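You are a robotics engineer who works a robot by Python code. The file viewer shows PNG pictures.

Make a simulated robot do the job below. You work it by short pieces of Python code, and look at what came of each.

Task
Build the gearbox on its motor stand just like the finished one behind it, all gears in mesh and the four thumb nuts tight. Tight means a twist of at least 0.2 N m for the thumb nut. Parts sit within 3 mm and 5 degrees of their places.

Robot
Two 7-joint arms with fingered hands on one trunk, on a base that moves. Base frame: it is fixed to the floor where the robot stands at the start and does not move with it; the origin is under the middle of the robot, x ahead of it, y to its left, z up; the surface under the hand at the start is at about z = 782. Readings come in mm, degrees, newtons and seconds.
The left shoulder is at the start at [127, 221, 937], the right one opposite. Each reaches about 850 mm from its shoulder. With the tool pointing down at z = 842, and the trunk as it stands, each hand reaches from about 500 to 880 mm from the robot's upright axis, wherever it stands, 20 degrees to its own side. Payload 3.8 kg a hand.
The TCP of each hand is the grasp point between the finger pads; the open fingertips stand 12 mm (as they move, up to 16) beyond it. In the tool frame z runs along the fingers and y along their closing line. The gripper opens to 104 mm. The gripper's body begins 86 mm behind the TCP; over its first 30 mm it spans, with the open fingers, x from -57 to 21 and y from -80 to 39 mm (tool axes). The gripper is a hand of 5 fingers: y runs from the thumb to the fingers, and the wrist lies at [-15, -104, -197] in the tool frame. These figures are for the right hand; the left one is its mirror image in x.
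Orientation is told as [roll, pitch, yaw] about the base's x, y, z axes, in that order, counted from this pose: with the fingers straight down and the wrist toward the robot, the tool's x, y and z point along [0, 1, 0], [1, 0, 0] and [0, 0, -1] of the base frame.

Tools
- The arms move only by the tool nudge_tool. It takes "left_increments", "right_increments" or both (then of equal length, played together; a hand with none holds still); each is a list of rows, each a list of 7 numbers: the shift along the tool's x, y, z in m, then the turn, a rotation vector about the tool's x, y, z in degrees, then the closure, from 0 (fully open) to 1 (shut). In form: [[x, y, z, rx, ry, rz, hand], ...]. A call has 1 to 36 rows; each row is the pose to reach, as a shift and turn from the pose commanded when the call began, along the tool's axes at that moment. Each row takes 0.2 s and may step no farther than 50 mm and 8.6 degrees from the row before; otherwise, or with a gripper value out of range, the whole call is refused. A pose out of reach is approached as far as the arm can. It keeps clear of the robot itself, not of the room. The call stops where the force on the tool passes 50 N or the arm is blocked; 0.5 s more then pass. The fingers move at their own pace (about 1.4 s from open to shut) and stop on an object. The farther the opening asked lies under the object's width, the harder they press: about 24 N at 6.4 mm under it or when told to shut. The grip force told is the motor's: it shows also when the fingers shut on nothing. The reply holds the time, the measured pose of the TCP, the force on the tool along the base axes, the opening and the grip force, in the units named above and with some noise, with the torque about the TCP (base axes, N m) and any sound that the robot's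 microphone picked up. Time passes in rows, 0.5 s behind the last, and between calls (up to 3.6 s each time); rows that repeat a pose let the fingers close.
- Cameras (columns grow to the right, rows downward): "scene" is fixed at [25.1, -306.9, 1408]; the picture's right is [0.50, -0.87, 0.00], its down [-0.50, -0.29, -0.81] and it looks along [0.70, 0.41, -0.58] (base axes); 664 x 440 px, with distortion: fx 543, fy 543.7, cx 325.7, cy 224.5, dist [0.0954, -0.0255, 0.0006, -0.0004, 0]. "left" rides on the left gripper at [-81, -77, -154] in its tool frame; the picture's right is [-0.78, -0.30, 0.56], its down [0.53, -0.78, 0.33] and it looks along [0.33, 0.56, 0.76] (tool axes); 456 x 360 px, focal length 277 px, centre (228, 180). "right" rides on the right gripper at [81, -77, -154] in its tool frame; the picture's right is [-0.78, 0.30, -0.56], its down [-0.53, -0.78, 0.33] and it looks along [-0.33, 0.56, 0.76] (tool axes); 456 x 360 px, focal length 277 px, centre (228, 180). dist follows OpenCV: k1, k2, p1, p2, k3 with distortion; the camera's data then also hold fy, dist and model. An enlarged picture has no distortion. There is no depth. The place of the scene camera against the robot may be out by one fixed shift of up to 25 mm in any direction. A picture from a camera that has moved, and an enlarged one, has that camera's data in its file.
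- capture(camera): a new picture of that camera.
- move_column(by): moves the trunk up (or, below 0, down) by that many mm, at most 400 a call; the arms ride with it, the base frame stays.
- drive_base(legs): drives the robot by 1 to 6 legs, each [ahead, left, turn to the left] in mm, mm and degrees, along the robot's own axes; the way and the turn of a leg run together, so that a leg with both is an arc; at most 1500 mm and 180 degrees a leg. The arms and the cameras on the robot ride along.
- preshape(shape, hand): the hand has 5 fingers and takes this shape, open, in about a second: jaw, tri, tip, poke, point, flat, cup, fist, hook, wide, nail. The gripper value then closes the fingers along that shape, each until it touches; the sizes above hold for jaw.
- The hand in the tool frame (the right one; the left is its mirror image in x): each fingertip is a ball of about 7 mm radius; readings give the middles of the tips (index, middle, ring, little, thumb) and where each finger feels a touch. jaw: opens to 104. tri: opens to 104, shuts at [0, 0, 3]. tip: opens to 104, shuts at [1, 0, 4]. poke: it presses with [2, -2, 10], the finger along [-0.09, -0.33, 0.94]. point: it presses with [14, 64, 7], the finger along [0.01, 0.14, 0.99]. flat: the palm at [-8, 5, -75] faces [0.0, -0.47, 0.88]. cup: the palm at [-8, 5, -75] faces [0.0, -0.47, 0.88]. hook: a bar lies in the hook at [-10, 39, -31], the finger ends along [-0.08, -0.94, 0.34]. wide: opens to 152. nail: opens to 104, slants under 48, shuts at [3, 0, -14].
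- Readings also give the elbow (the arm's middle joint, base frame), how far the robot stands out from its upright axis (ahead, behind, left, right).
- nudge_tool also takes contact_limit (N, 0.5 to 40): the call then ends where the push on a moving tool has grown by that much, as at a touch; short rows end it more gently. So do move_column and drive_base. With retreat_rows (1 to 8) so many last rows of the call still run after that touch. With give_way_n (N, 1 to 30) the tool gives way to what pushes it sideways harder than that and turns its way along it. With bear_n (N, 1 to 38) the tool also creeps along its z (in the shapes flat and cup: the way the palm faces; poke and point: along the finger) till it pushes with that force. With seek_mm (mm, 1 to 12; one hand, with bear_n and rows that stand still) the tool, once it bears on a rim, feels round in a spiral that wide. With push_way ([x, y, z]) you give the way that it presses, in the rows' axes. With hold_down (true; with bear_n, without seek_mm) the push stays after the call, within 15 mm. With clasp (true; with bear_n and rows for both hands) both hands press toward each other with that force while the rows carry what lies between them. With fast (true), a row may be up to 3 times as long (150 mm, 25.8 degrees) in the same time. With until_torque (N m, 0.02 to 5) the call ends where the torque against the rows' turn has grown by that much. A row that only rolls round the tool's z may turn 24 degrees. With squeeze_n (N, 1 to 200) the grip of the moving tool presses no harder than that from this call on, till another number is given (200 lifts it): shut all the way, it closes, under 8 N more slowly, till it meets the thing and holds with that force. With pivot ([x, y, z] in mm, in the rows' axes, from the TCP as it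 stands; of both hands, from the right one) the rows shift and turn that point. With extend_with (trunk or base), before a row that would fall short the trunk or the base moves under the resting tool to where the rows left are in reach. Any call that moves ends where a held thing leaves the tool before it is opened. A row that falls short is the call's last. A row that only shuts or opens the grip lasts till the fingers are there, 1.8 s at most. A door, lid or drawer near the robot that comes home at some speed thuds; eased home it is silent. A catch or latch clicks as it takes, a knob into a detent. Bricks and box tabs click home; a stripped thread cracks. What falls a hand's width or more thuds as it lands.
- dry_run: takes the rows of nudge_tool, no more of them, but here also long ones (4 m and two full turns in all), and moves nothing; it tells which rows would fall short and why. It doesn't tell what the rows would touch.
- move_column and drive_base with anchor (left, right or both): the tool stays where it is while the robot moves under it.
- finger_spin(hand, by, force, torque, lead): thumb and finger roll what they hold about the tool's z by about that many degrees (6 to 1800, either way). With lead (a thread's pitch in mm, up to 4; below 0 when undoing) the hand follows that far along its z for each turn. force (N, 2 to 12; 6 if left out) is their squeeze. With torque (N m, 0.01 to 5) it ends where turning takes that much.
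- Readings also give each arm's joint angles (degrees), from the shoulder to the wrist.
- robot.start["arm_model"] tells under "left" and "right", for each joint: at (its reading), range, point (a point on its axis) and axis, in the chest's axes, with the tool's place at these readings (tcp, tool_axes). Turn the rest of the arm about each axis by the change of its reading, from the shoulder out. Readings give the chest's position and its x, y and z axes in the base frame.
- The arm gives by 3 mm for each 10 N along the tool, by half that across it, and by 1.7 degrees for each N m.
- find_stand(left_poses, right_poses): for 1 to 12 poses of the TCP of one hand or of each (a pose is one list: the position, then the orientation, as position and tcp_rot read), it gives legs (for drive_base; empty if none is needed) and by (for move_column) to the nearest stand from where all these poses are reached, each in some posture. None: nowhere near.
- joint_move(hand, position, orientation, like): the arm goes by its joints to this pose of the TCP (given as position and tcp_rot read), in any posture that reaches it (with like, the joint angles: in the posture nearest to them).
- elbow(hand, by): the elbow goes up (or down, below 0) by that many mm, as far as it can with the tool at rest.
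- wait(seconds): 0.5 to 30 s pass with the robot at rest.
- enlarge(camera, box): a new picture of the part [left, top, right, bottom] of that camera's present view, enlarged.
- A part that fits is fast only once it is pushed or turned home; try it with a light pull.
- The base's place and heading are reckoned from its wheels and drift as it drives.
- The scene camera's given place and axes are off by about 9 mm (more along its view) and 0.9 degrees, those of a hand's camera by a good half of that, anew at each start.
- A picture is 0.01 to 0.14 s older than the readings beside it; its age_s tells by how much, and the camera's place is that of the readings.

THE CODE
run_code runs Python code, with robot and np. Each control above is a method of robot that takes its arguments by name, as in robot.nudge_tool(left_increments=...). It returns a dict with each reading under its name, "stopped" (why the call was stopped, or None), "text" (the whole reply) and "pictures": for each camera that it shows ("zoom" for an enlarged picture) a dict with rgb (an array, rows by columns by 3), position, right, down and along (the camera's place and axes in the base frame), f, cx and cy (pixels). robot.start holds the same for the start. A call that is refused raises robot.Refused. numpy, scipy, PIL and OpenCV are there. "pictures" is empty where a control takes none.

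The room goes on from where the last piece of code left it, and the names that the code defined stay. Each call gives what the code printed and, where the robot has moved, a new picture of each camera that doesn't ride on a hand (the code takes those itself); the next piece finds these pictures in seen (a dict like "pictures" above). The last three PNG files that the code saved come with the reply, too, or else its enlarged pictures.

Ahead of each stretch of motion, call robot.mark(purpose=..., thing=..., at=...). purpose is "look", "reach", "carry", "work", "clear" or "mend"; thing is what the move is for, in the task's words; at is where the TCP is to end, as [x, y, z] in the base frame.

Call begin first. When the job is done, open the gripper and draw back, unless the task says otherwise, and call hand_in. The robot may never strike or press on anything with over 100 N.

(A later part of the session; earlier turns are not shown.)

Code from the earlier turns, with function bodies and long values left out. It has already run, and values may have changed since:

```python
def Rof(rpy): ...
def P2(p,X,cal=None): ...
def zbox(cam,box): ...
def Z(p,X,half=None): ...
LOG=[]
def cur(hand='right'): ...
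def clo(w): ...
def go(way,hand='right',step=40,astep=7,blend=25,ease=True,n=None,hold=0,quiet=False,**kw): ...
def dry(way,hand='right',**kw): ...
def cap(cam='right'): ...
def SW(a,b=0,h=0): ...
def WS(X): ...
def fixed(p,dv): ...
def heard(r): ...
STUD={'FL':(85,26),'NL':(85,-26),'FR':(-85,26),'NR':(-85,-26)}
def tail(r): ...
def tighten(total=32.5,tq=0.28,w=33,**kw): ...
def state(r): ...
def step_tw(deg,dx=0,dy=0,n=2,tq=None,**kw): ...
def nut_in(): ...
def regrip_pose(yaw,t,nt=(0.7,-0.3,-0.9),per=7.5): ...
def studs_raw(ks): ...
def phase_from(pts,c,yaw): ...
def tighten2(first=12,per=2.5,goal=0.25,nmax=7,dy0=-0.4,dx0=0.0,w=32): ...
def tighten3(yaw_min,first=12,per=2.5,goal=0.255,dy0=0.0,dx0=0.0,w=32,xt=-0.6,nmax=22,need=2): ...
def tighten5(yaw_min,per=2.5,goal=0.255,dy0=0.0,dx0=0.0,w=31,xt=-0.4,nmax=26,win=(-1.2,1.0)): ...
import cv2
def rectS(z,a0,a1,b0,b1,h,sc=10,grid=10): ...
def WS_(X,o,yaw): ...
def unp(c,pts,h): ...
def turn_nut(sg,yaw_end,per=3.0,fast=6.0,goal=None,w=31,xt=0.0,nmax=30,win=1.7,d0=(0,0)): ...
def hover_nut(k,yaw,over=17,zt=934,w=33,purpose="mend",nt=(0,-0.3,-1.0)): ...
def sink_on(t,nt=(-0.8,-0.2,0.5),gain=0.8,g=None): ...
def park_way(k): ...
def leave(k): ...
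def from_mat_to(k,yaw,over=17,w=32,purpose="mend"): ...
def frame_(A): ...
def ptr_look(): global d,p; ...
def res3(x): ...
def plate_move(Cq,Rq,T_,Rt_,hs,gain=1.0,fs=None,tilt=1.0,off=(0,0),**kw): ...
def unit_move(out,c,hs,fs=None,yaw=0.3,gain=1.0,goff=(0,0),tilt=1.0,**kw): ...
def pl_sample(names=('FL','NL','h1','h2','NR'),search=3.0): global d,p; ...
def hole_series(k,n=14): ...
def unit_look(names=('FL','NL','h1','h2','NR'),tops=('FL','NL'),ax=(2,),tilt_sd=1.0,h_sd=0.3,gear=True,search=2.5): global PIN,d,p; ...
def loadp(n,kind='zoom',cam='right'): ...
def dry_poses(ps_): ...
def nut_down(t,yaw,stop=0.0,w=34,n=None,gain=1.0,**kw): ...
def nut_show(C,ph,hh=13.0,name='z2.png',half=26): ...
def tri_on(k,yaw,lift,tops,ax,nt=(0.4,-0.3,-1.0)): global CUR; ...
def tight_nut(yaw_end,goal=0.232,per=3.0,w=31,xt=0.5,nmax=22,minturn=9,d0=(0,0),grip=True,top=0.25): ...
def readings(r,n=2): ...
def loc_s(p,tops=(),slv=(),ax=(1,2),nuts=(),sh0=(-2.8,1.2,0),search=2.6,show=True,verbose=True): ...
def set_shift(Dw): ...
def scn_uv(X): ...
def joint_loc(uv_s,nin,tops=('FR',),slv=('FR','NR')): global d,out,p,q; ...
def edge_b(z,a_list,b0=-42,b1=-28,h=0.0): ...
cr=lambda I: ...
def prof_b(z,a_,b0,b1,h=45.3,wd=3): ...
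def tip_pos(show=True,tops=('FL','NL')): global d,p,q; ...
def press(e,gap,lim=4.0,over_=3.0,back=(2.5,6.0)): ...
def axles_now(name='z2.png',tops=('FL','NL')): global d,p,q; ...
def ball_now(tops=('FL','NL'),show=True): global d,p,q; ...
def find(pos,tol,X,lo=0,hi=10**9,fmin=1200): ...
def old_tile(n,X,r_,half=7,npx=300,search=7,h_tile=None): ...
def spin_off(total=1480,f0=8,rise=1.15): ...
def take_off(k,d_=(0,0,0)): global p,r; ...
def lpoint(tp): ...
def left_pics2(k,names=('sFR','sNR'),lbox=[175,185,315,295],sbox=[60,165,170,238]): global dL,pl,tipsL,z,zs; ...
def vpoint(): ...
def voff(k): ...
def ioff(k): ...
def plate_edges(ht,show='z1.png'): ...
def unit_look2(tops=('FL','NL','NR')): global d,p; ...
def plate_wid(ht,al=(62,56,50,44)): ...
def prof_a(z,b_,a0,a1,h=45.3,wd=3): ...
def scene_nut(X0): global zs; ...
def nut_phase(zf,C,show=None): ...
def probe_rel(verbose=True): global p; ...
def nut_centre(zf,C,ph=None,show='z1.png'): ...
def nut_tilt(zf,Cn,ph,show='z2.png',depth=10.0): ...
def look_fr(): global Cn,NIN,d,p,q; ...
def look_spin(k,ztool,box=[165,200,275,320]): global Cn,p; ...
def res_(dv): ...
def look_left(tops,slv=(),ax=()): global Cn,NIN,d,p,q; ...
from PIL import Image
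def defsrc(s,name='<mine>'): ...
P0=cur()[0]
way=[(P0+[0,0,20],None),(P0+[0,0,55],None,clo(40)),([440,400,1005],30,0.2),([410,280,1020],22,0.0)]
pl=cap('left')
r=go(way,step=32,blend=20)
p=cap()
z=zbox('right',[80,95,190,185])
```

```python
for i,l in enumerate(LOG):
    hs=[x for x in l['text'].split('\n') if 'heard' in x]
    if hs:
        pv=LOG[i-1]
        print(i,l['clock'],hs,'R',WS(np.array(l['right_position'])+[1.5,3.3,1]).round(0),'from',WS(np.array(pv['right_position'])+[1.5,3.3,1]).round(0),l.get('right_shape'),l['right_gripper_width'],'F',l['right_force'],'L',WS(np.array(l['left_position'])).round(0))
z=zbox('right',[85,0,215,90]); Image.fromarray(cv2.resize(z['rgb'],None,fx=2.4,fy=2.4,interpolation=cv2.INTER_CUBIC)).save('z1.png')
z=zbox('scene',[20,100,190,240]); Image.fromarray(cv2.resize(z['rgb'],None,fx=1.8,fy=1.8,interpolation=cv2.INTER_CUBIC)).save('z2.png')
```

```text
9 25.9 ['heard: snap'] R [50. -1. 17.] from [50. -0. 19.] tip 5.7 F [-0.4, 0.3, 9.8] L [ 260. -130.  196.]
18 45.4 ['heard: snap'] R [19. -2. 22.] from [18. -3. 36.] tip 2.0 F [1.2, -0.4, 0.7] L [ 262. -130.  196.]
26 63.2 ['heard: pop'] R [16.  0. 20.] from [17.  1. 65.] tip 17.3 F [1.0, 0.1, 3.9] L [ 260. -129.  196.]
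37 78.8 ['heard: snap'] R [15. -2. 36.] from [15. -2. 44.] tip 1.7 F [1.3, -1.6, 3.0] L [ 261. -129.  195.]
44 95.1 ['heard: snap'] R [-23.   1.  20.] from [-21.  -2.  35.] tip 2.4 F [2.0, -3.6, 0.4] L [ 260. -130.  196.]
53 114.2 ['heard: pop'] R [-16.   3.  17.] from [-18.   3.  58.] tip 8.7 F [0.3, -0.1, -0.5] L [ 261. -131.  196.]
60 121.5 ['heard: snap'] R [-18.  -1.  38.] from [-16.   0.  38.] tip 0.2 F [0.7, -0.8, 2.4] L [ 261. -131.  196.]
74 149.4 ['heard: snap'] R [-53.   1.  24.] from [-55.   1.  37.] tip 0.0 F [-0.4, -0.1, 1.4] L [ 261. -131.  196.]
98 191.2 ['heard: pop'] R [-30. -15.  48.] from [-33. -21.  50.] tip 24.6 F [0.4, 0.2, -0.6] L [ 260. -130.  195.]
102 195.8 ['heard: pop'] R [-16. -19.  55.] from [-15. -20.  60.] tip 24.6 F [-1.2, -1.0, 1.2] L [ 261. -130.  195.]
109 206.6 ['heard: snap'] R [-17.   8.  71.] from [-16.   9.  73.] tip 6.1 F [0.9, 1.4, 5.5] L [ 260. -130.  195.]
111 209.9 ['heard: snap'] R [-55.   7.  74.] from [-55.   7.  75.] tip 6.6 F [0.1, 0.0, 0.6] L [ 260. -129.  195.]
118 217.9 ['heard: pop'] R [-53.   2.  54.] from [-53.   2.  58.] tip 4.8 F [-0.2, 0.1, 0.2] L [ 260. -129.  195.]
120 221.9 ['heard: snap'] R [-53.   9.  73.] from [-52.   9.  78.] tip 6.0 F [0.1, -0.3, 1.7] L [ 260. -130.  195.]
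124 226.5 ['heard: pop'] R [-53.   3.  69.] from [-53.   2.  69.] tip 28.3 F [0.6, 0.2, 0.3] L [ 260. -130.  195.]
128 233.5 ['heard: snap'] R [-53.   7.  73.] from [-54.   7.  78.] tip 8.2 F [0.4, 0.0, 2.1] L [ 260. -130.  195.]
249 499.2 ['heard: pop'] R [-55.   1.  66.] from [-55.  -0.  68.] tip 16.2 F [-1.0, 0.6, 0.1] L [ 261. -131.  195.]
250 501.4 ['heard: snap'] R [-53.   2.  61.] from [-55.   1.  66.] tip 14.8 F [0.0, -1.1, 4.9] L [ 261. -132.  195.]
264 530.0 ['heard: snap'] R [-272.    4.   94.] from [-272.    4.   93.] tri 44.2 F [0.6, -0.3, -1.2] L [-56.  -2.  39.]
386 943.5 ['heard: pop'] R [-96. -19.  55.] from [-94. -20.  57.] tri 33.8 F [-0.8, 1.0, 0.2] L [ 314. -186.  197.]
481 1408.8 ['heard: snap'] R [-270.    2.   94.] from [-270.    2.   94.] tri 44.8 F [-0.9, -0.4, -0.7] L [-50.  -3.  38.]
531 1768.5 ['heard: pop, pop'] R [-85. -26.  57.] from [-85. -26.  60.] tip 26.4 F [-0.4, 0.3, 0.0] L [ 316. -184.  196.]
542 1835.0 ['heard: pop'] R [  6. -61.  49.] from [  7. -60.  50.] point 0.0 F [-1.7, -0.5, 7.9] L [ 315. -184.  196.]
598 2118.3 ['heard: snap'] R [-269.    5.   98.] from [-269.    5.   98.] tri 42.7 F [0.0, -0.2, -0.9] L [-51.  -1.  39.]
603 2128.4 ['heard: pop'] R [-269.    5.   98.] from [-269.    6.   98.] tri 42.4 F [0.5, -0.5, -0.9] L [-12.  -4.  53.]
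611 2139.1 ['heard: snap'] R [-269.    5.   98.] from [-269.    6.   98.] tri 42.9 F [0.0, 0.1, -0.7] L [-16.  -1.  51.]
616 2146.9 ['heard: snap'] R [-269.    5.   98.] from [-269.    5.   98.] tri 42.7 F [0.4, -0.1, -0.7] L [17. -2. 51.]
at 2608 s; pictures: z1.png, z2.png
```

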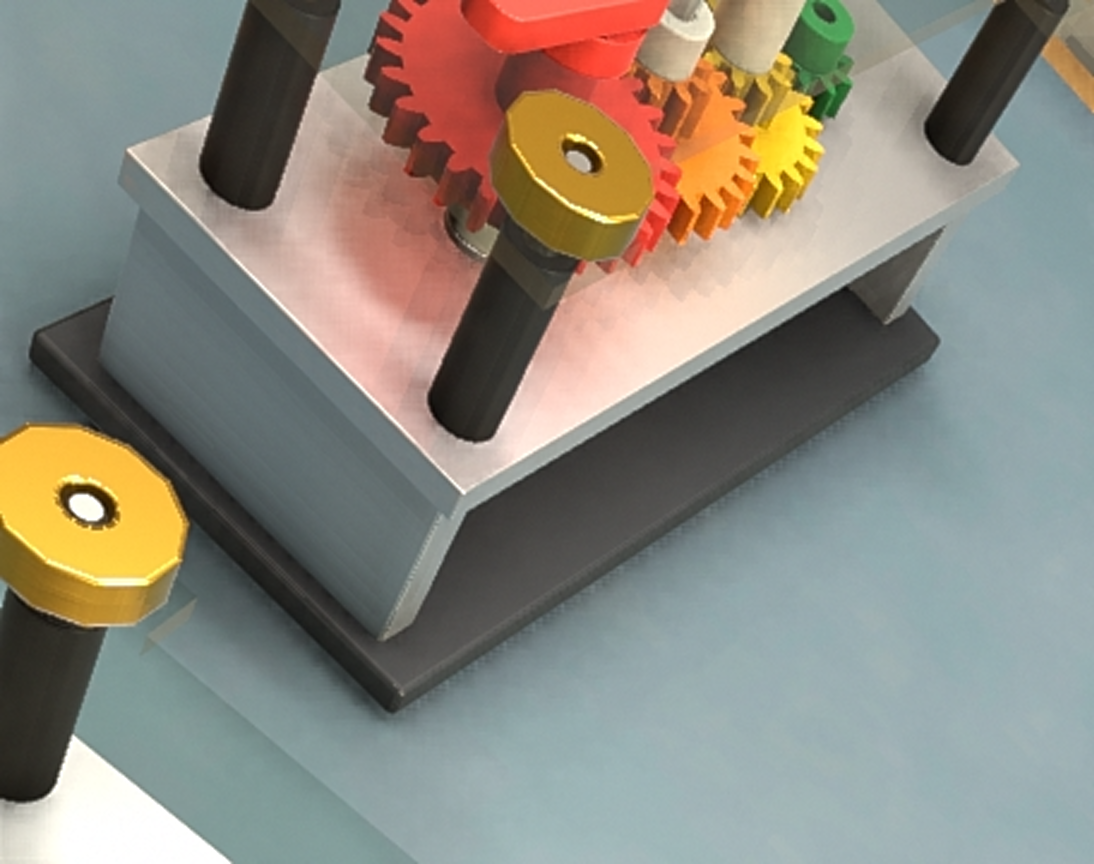

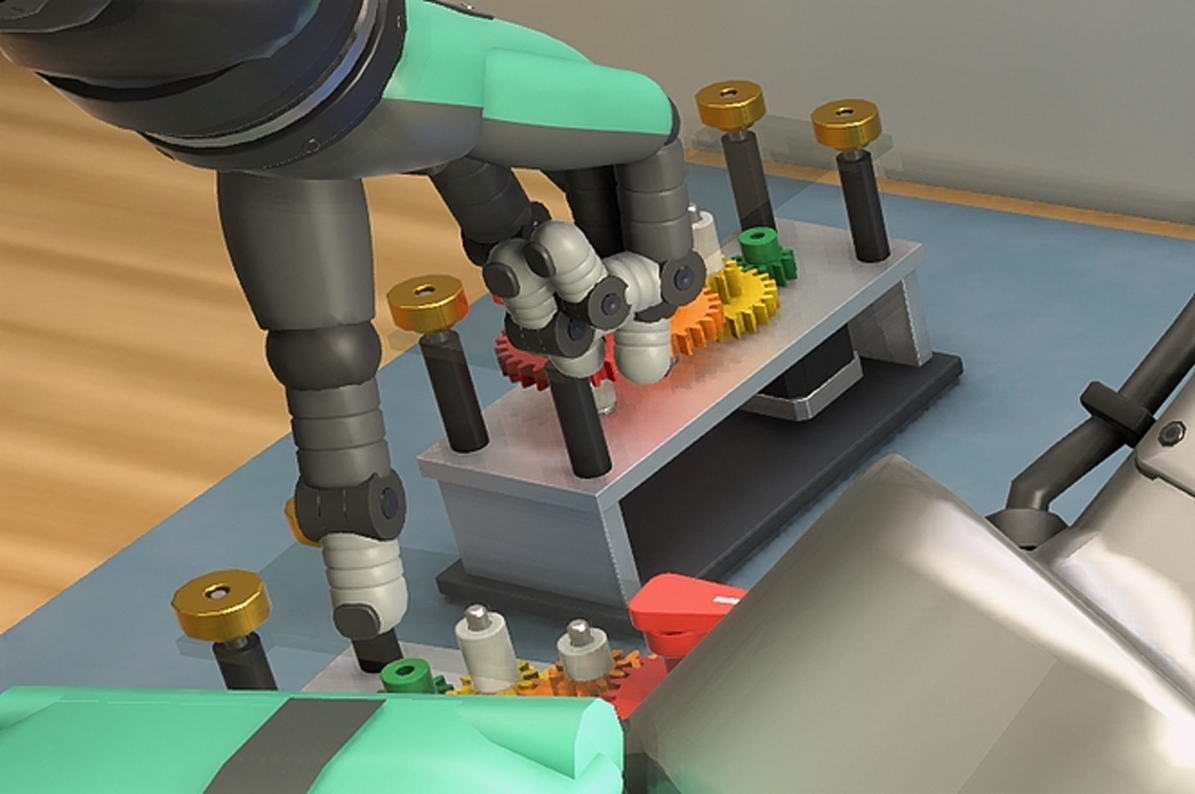

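```python
def row(i,hand):
    l=LOG[i]; hs=[x for x in l['text'].split('\n') if 'heard' in x]
    P=np.array(l[hand+'_position'])+([1.5,3.3,1] if hand=='right' else 0); Rt=Rof(l[hand+'_tcp_rot']); ft=np.array(l[hand+'_fingertips'])
    print(i,l['clock'],hand[0],WS(P).round(1),'idx',WS(P+Rt@ft[0]).round(1),'th',WS(P+Rt@ft[4]).round(1),l.get(hand+'_shape'),l[hand+'_gripper_width'],'F',l[hand+'_force'],hs,(l['stopped'] or '')[:50])
for i in range(528,552): row(i,'right')
print()
for i in range(592,626): row(i,'left')
```

```text
528 1697.2 r [-85.1 -25.2  71.8] idx [-74.7 -38.5  67.7] th [-96.6 -11.2  68.1] tip 20.0 F [0.8, -0.2, -1.3] [] 
529 1704.6 r [-83.9 -26.1  62. ] idx [-73.2 -39.4  56.7] th [-95.2 -12.5  58.8] tip 16.9 F [0.5, -1.2, 0.0] [] 
530 1706.7 r [-84.6 -26.2  60.5] idx [-73.9 -39.5  55.2] th [-95.9 -12.6  57.3] tip 16.9 F [-0.2, -0.1, 2.8] [] 
531 1768.5 r [-85.  -26.2  57.1] idx [-71.5 -43.4  52.4] th [-99.2  -6.7  53.8] tip 26.4 F [-0.4, 0.3, 0.0] ['heard: pop, pop'] 
532 1779.4 r [-25.8 -62.8  89.9] idx [-26.  -41.3  86.3] th [-25.5 -86.3  86.4] tip 30.6 F [-0.2, -0.4, 0.4] [] 
533 1781.0 r [-25.9 -62.8  90. ] idx [-12.3   0.5  89.9] th [ -8.1 -30.  118.1] point 0.0 F [0.0, 0.3, 0.0] [] 
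534 1794.4 r [-27.2 -64.3  58.5] idx [-13.1  -2.8  57.8] th [ -9.  -33.5  85. ] point 0.0 F [0.1, -0.2, 0.5] [] 
535 1800.1 r [-25.5 -62.8  56.9] idx [-11.5  -1.3  56.2] th [ -7.4 -32.   83.4] point 0.0 F [-0.1, 0.4, 0.4] [] 
536 1806.2 r [-25.4 -64.   51.2] idx [-11.4  -1.7  50.8] th [ -7.3 -33.3  77.9] point 0.0 F [-0.6, 0.1, 1.5] [] stopped in row 14 (right hand): the force on the t
537 1810.1 r [-25.2 -63.3  49.9] idx [-11.2  -1.   50. ] th [ -7.1 -32.8  76.9] point 0.0 F [0.2, 0.1, 5.7] [] 
538 1814.4 r [-25.7 -63.7  47.1] idx [-13.2  -1.2  49.3] th [ -7.8 -33.8  74.8] point 96.0 F [-2.8, -2.0, 15.3] [] 
539 1818.8 r [-27.1 -62.1  58.5] idx [-13.9   0.7  59.4] th [ -9.1 -31.2  85. ] point 0.0 F [-0.6, -0.7, 0.1] [] 
540 1824.4 r [  9.6 -63.1  55.8] idx [22.8 -0.3 56.5] th [ 27.7 -32.2  82.3] point 0.0 F [0.1, 0.2, 0.2] [] 
541 1830.5 r [  7.2 -60.4  50. ] idx [21.1  2.5 49.7] th [ 25.4 -29.7  76.6] point 0.0 F [0.7, -1.1, 2.2] [] stopped in row 14 (right hand): the force on the t
542 1835.0 r [  6.3 -61.5  49.1] idx [20.2  1.5 49.7] th [ 24.3 -31.1  76.2] point 0.0 F [-1.7, -0.5, 7.9] ['heard: pop'] 
543 1839.0 r [  6.7 -61.4  48.7] idx [20.6  1.6 49. ] th [ 24.8 -30.8  75.6] point 0.0 F [-0.1, 0.8, 6.2] [] 
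544 1843.2 r [  5.5 -62.1  72.1] idx [19.4 -0.5 72.3] th [ 23.6 -31.2  98.5] point 0.0 F [-0.2, 0.2, 0.1] [] 
545 1846.2 r [-63.3   3.4  93.2] idx [-49.2  65.9  93. ] th [-45.2  34.2 119.7] point 0.0 F [-0.4, -0.3, -0.3] [] 
546 1847.2 r [-63.5   3.3  92.7] idx [-63.5  60.2  90.4] th [-61.  -50.   89.4] tip 96.2 F [-0.2, 0.2, -0.4] [] 
547 1853.4 r [-83.2 -28.9  76.5] idx [-102.8  -18.4   72.1] th [-61.9 -39.6  72.6] tip 31.8 F [0.3, 0.1, 1.5] [] 
548 1855.9 r [-85.2 -25.6  59.4] idx [-104.5  -14.2   54.7] th [-64.  -36.4  55.5] tip 34.1 F [0.3, -0.3, -0.4] [] 
549 1885.4 r [-85.2 -25.6  59.4] idx [-98.9  -8.9  55.4] th [-71.8 -42.3  56. ] tip 26.1 F [0.1, 0.2, -1.2] [] 
550 1886.0 r [-86.1 -26.6  61.4] idx [-103.9  -15.7   57.2] th [-68.2 -36.6  58.3] tip 23.7 F [-0.8, -0.4, -0.3] [] 
551 1912.5 r [-85.  -27.   60.9] idx [-98.1 -10.5  56.3] th [-72.1 -42.7  56.9] tip 18.4 F [0.8, -0.1, -0.4] [] 

592 2099.5 l [ 315.4 -183.7  194.6] idx [ 326.2 -127.1  191.9] th [ 304.8 -241.9  194.2] tip 95.6 F [-0.3, -0.1, -0.4] [] 
593 2106.8 l [ 315.2 -183.7  194.7] idx [ 326.  -127.1  192. ] th [ 304.6 -241.9  194.3] tip 95.6 F [0.1, -0.2, 0.0] [] 
594 2112.2 l [-52.   -1.6  56.1] idx [-51.5  14.6  51.9] th [-52.2 -18.8  52.7] tip 17.6 F [0.2, -0.6, 0.4] [] 
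595 2113.9 l [-50.4  -1.7  40.3] idx [-49.9  14.5  36.1] th [-50.6 -18.9  36.9] tip 17.6 F [0.2, 0.3, -0.2] [] 
596 2114.6 l [-51.4  -0.8  38.7] idx [-50.9  15.4  34.5] th [-51.6 -18.   35.3] tip 17.6 F [-1.2, -0.2, 0.7] [] 
597 2116.1 l [-51.5  -0.8  39.2] idx [-53.    6.1  35.1] th [-51.6  -9.9  36. ] tip 1.9 F [-0.4, -0.5, 0.4] [] 
598 2118.3 l [-51.   -1.   38.8] idx [-52.5   5.9  34.7] th [-51.1 -10.1  35.6] tip 1.8 F [-0.9, 0.6, 2.9] ['heard: snap'] stopped in row 9 (left hand): the force on the too
599 2120.5 l [-51.1  -0.7  38.3] idx [-51.2  20.6  34.5] th [-50.  -21.6  35.8] tip 26.5 F [0.4, 0.6, -0.5] [] 
600 2122.8 l [-15.6  -1.5  58.2] idx [-17.7   2.6  53.8] th [-15.6  -9.5  55.3] tip 0.1 F [0.2, -0.2, 0.3] [] 
601 2123.7 l [-14.   -0.3  56.3] idx [-17.3   3.   51.2] th [-13.6  -5.8  53.7] tip 0.1 F [-0.3, -0.3, -0.2] [] 
602 2124.7 l [-11.8  -4.5  57.9] idx [-15.1  -1.2  52.8] th [-11.4 -10.   55.3] tip 0.1 F [-0.6, -0.7, 0.4] [] 
603 2128.4 l [-12.2  -4.1  52.8] idx [-13.5  -2.1  48.8] th [-10.3 -11.1  49.8] tip 0.1 F [0.0, -1.0, 0.0] ['heard: pop'] stopped in row 16 (left hand): the force on the to
604 2129.9 l [-12.2  -0.4  68.2] idx [-14.6   3.1  63.1] th [-10.2  -8.9  63.8] tip 0.1 F [0.3, -0.5, -0.6] [] 
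605 2130.9 l [-12.2  -0.5  68. ] idx [-12.7  56.8  65.5] th [-13.1 -57.2  65.8] nail 91.2 F [-0.3, 0.3, 1.0] [] 
606 2133.1 l [-12.3  -0.6  68. ] idx [-15.3  13.1  82. ] th [-15.1 -18.3  83.7] nail 17.4 F [0.3, -0.6, -0.2] [] 
607 2134.0 l [-12.2  -0.5  68. ] idx [-12.9  55.5  65.3] th [-13.1 -58.8  65.5] tip 96.4 F [-0.6, 1.3, 0.0] [] 
608 2136.2 l [-14.6  -0.9  50.3] idx [-15.8  10.8  47.7] th [-15.6 -14.8  48.9] tip 19.6 F [-1.2, -0.9, -0.4] [] 
609 2136.8 l [-14.5  -0.9  50.5] idx [-15.2  14.9  46.1] th [-15.  -17.1  47.7] tip 14.3 F [-0.7, -0.3, 0.1] [] 
610 2137.5 l [-14.9  -2.4  48.2] idx [-15.6  13.4  43.8] th [-15.4 -18.6  45.4] tip 14.2 F [-0.2, 0.1, -0.1] [] 
611 2139.1 l [-16.1  -0.9  50.7] idx [-18.2   1.7  46.9] th [-16.1  -9.5  47.5] tip 0.3 F [0.4, -0.5, 2.6] ['heard: snap'] 
612 2141.4 l [-15.7  -1.8  56.8] idx [-15.7  15.1  51.5] th [-15.2 -20.   53.5] tip 21.3 F [-0.7, -0.3, -0.4] [] 
613 2143.1 l [20.8 -1.3 50.3] idx [19.7 14.4 45.8] th [ 20.8 -16.8  47.4] tip 13.0 F [-0.8, -0.3, 0.2] [] 
614 2144.0 l [18.  -1.6 48.9] idx [16.9 14.1 44.4] th [ 18.  -17.1  46. ] tip 13.0 F [0.1, 0.4, -0.2] [] 
615 2145.3 l [17.9 -0.6 50.2] idx [16.1  3.6 45.8] th [18.  -8.  48.1] tip 0.0 F [-0.4, -1.0, 1.5] [] 
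616 2146.9 l [17.2 -1.7 51.5] idx [15.1  2.2 48.8] th [16.1 -8.1 48.2] tip 0.0 F [0.0, 0.2, 2.5] ['heard: snap'] stopped in row 6 (left hand): the force on the too
617 2148.2 l [17.5 -2.1 71.5] idx [18.  16.7 67.3] th [ 17.6 -22.   68.6] tip 23.5 F [0.8, -0.3, -0.2] [] 
618 2151.8 l [ 315.3 -182.7  194.1] idx [ 321.9 -146.5  189.8] th [ 308.5 -220.6  191.3] tip 59.9 F [0.0, -0.1, -0.4] [] 
619 2153.4 l [ 315.5 -182.5  194. ] idx [ 322.1 -146.3  189.7] th [ 308.7 -220.4  191.2] tip 59.9 F [0.2, -0.5, 0.4] [] 
620 2153.9 l [ 315.4 -182.6  194. ] idx [ 322.  -146.4  189.7] th [ 308.6 -220.5  191.2] tip 59.9 F [-0.7, 0.1, -0.4] [] 
621 2154.8 l [ 315.5 -182.5  193.9] idx [ 322.1 -146.3  189.6] th [ 308.7 -220.4  191.1] tip 59.9 F [0.0, -0.4, 0.3] [] 
622 2156.5 l [ 315.5 -182.3  194.4] idx [ 322.1 -146.1  190.1] th [ 308.7 -220.2  191.6] tip 59.9 F [0.3, -0.4, 0.0] [] 
623 2157.6 l [ 315.6 -182.4  194.4] idx [ 322.2 -146.2  190.1] th [ 308.7 -220.3  191.6] tip 59.9 F [-0.7, -0.9, 0.7] [] 
624 2159.1 l [ 315.5 -182.3  194.4] idx [ 322.1 -146.1  190.1] th [ 308.7 -220.2  191.6] tip 59.9 F [0.7, -0.2, -0.5] [] 
625 2160.5 l [ 315.5 -182.3  194.4] idx [ 322.1 -146.1  190.1] th [ 308.7 -220.2  191.6] tip 59.9 F [-0.3, 0.0, 0.3] []
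at 2608 s; pictures: none, as the robot has not moved
```

```python
rr=robot.capture(camera='right'); print({k:v for k,v in rr.items() if k!='pictures'})
print(LOG[537]['text'][-700:]); print('----'); print(LOG[538]['text'][-900:])
```

```text
{'stopped': None, 'text': 'taken', 'taken': ''}
right_moment: [0.16, -0.35, 0.01]
right_gripper_width: 0.0
right_gripper_force: 0.1
right_shape: point
right_fingertips: [[14.2, 62.3, 0.9], [-10.0, -8.0, -57.8], [-24.1, -9.8, -63.2], [-37.0, -9.8, -67.4], [18.1, 30.9, -26.5]]
right_touch: [[13.7, 62.8, 6.4], -, -, -, -]
right_joint angles: [118.5, 23.6, -105.9, 117.5, 62.7, -85.6, 108.6]
right_elbow: [453.7, 17.1, 1168.3]
right joints allow a turn about the tool's z of: [90.0, -250.0]
trunk travel left (down, up): [-178.0, 278.0]
robot x, y, heading: [16.9, 137.6, 27.9]
stands out: [545.0, 385.0, 582.0, 371.0]
chest position: [39.1, 150.6, 1103.8]
chest axes: [[0.8674, 0.4554, -0.2008], [-0.4648, 0.8854, -0.0001], [0.1777, 0.0934, 0.9796]]
----
 90.3, -77.6, 29.4]
left_elbow: [-183.3, 614.6, 1115.5]
right_position: [432.9, 357.4, 891.7]
right_tcp_rot: [0.3, -2.1, 16.1]
right_force: [-2.8, -2.0, 15.3]
right_mean force: [-2.46, -1.04, 11.93]
right_moment: [0.45, -0.8, -0.06]
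right_gripper_width: 96.0
right_gripper_force: 0.1
right_shape: point
right_fingertips: [[12.6, 62.5, 0.1], [-10.0, -8.0, -57.8], [-24.1, -9.8, -63.2], [-37.0, -9.8, -67.4], [18.1, 30.9, -26.5]]
right_touch: [[13.1, 63.7, 4.7], -, -, -, -]
right_joint angles: [118.1, 23.6, -106.3, 117.7, 61.3, -85.4, 109.3]
right_elbow: [458.0, 17.8, 1162.7]
right joints allow a turn about the tool's z of: [90.0, -250.0]
trunk travel left (down, up): [-178.0, 278.0]
robot x, y, heading: [16.9, 137.6, 27.9]
stands out: [546.0, 385.0, 582.0, 371.0]
chest position: [37.9, 151.1, 1102.4]
chest axes: [[0.8676, 0.4555, -0.1997], [-0.4648, 0.8854, -0.0001], [0.1768, 0.0929, 0.9799]]
at 2608 s; pictures: none, as the robot has not moved
```

```python
p=cap(); d=loc_s(p,tops=('FL','NL','FR','NR'),slv=(),ax=(1,2),sh0=(0,0,0),search=4,show=False)
z=fixed(Z(p,SW(-62,0,61.4),half=38),d)
R_=rectS(z,-90,-35,-25,25,61.4,sc=14,grid=0)
m=(R_[...,1]>200)&(R_[...,0]>200)&(R_[...,2]>190); m[:,:int(10*14)]=0; m[:,int(32*14):]=0; m[:int(20*14)]=0; m[int(31*14):]=0
n,lab,st,ce=cv2.connectedComponentsWithStats(m.astype(np.uint8))
i=1+st[1:,4].argmax(); yy,xx=np.nonzero(lab==i); A=np.c_[xx/14-90,yy/14-25]; c=A.mean(0); u=np.linalg.svd(A-c,full_matrices=False)[2][0]; u=u*np.sign(-u[0])
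print('stripe centre',c,'angle %.2f'%np.degrees(np.arctan2(u[1],-u[0])),'area',len(A)/196)
Image.fromarray(rectS(z,-90,-35,-25,25,61.4,sc=14,grid=5)).save('z2.png')
q=fixed(p,d); o=np.array(q['position'])
for k in ('FL','NL','FR','NR'):
    X=SW(*STUD[k],58.3); zn=fixed(Z(p,X),d); C=nut_centre(zn,X,show='z1.png')
    ray=WS(C)-WS(o); s=((np.array(STUD[k])-WS(o)[:2])@ray[:2])/(ray[:2]@ray[:2]); Xs=WS(o)+s*ray
    print(k,'top at',Xs.round(2))
Image.fromarray(rectS(fixed(zbox('right',[20,40,240,214]),d),-105,105,-45,45,45.3,sc=5,grid=0)).save('z3.png')
```

```text
locate [ 0.1   0.07  0.01  1.54 -0.63  0.83] {'topFL': 0.03, 'topNL': 0.03, 'topFR': 0.02, 'topNR': 0.01, 'ax1': 0.25, 'ax2': 0.29}
stripe centre [-68.92   0.46] angle 1.82 area 28.98469387755102
FL top at [85.   26.   58.21]
NL top at [ 84.98 -25.99  57.89]
FR top at [-85.23  25.93  57.81]
NR top at [-84.97 -25.99  57.93]
at 2608 s; pictures: z2.png, z1.png, z3.png
```

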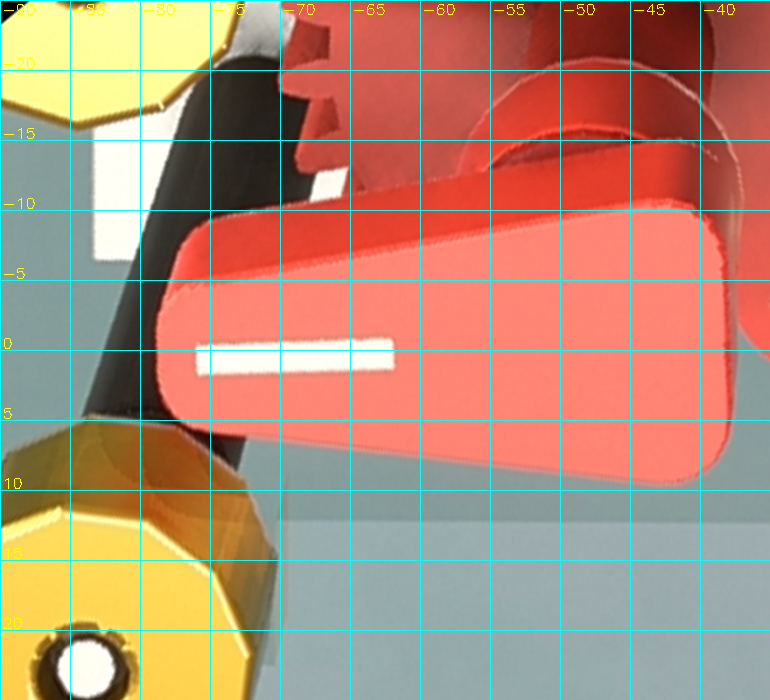

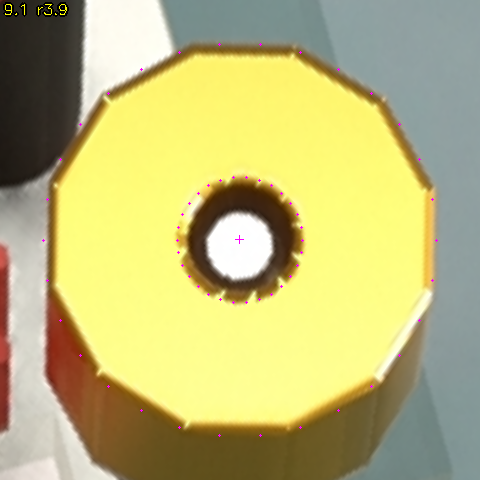

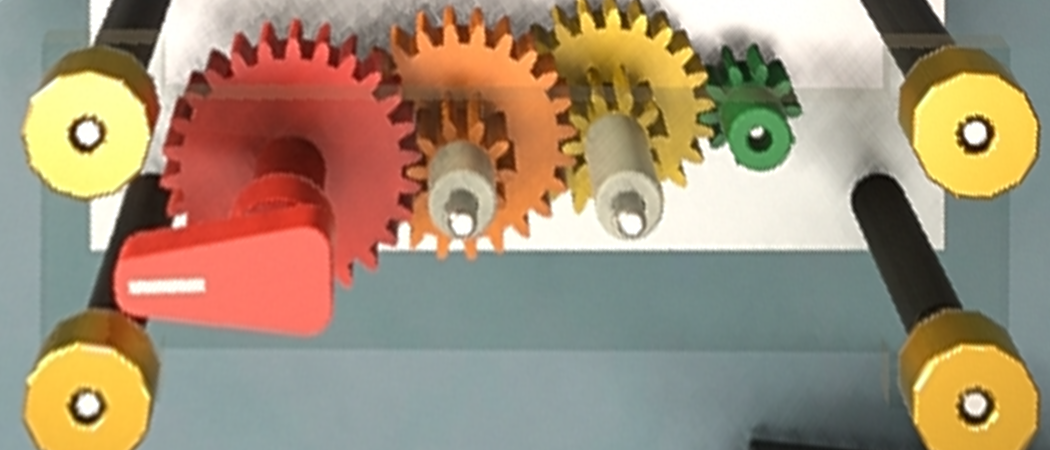

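Request:
hand_in()

```text
Handed in.
```

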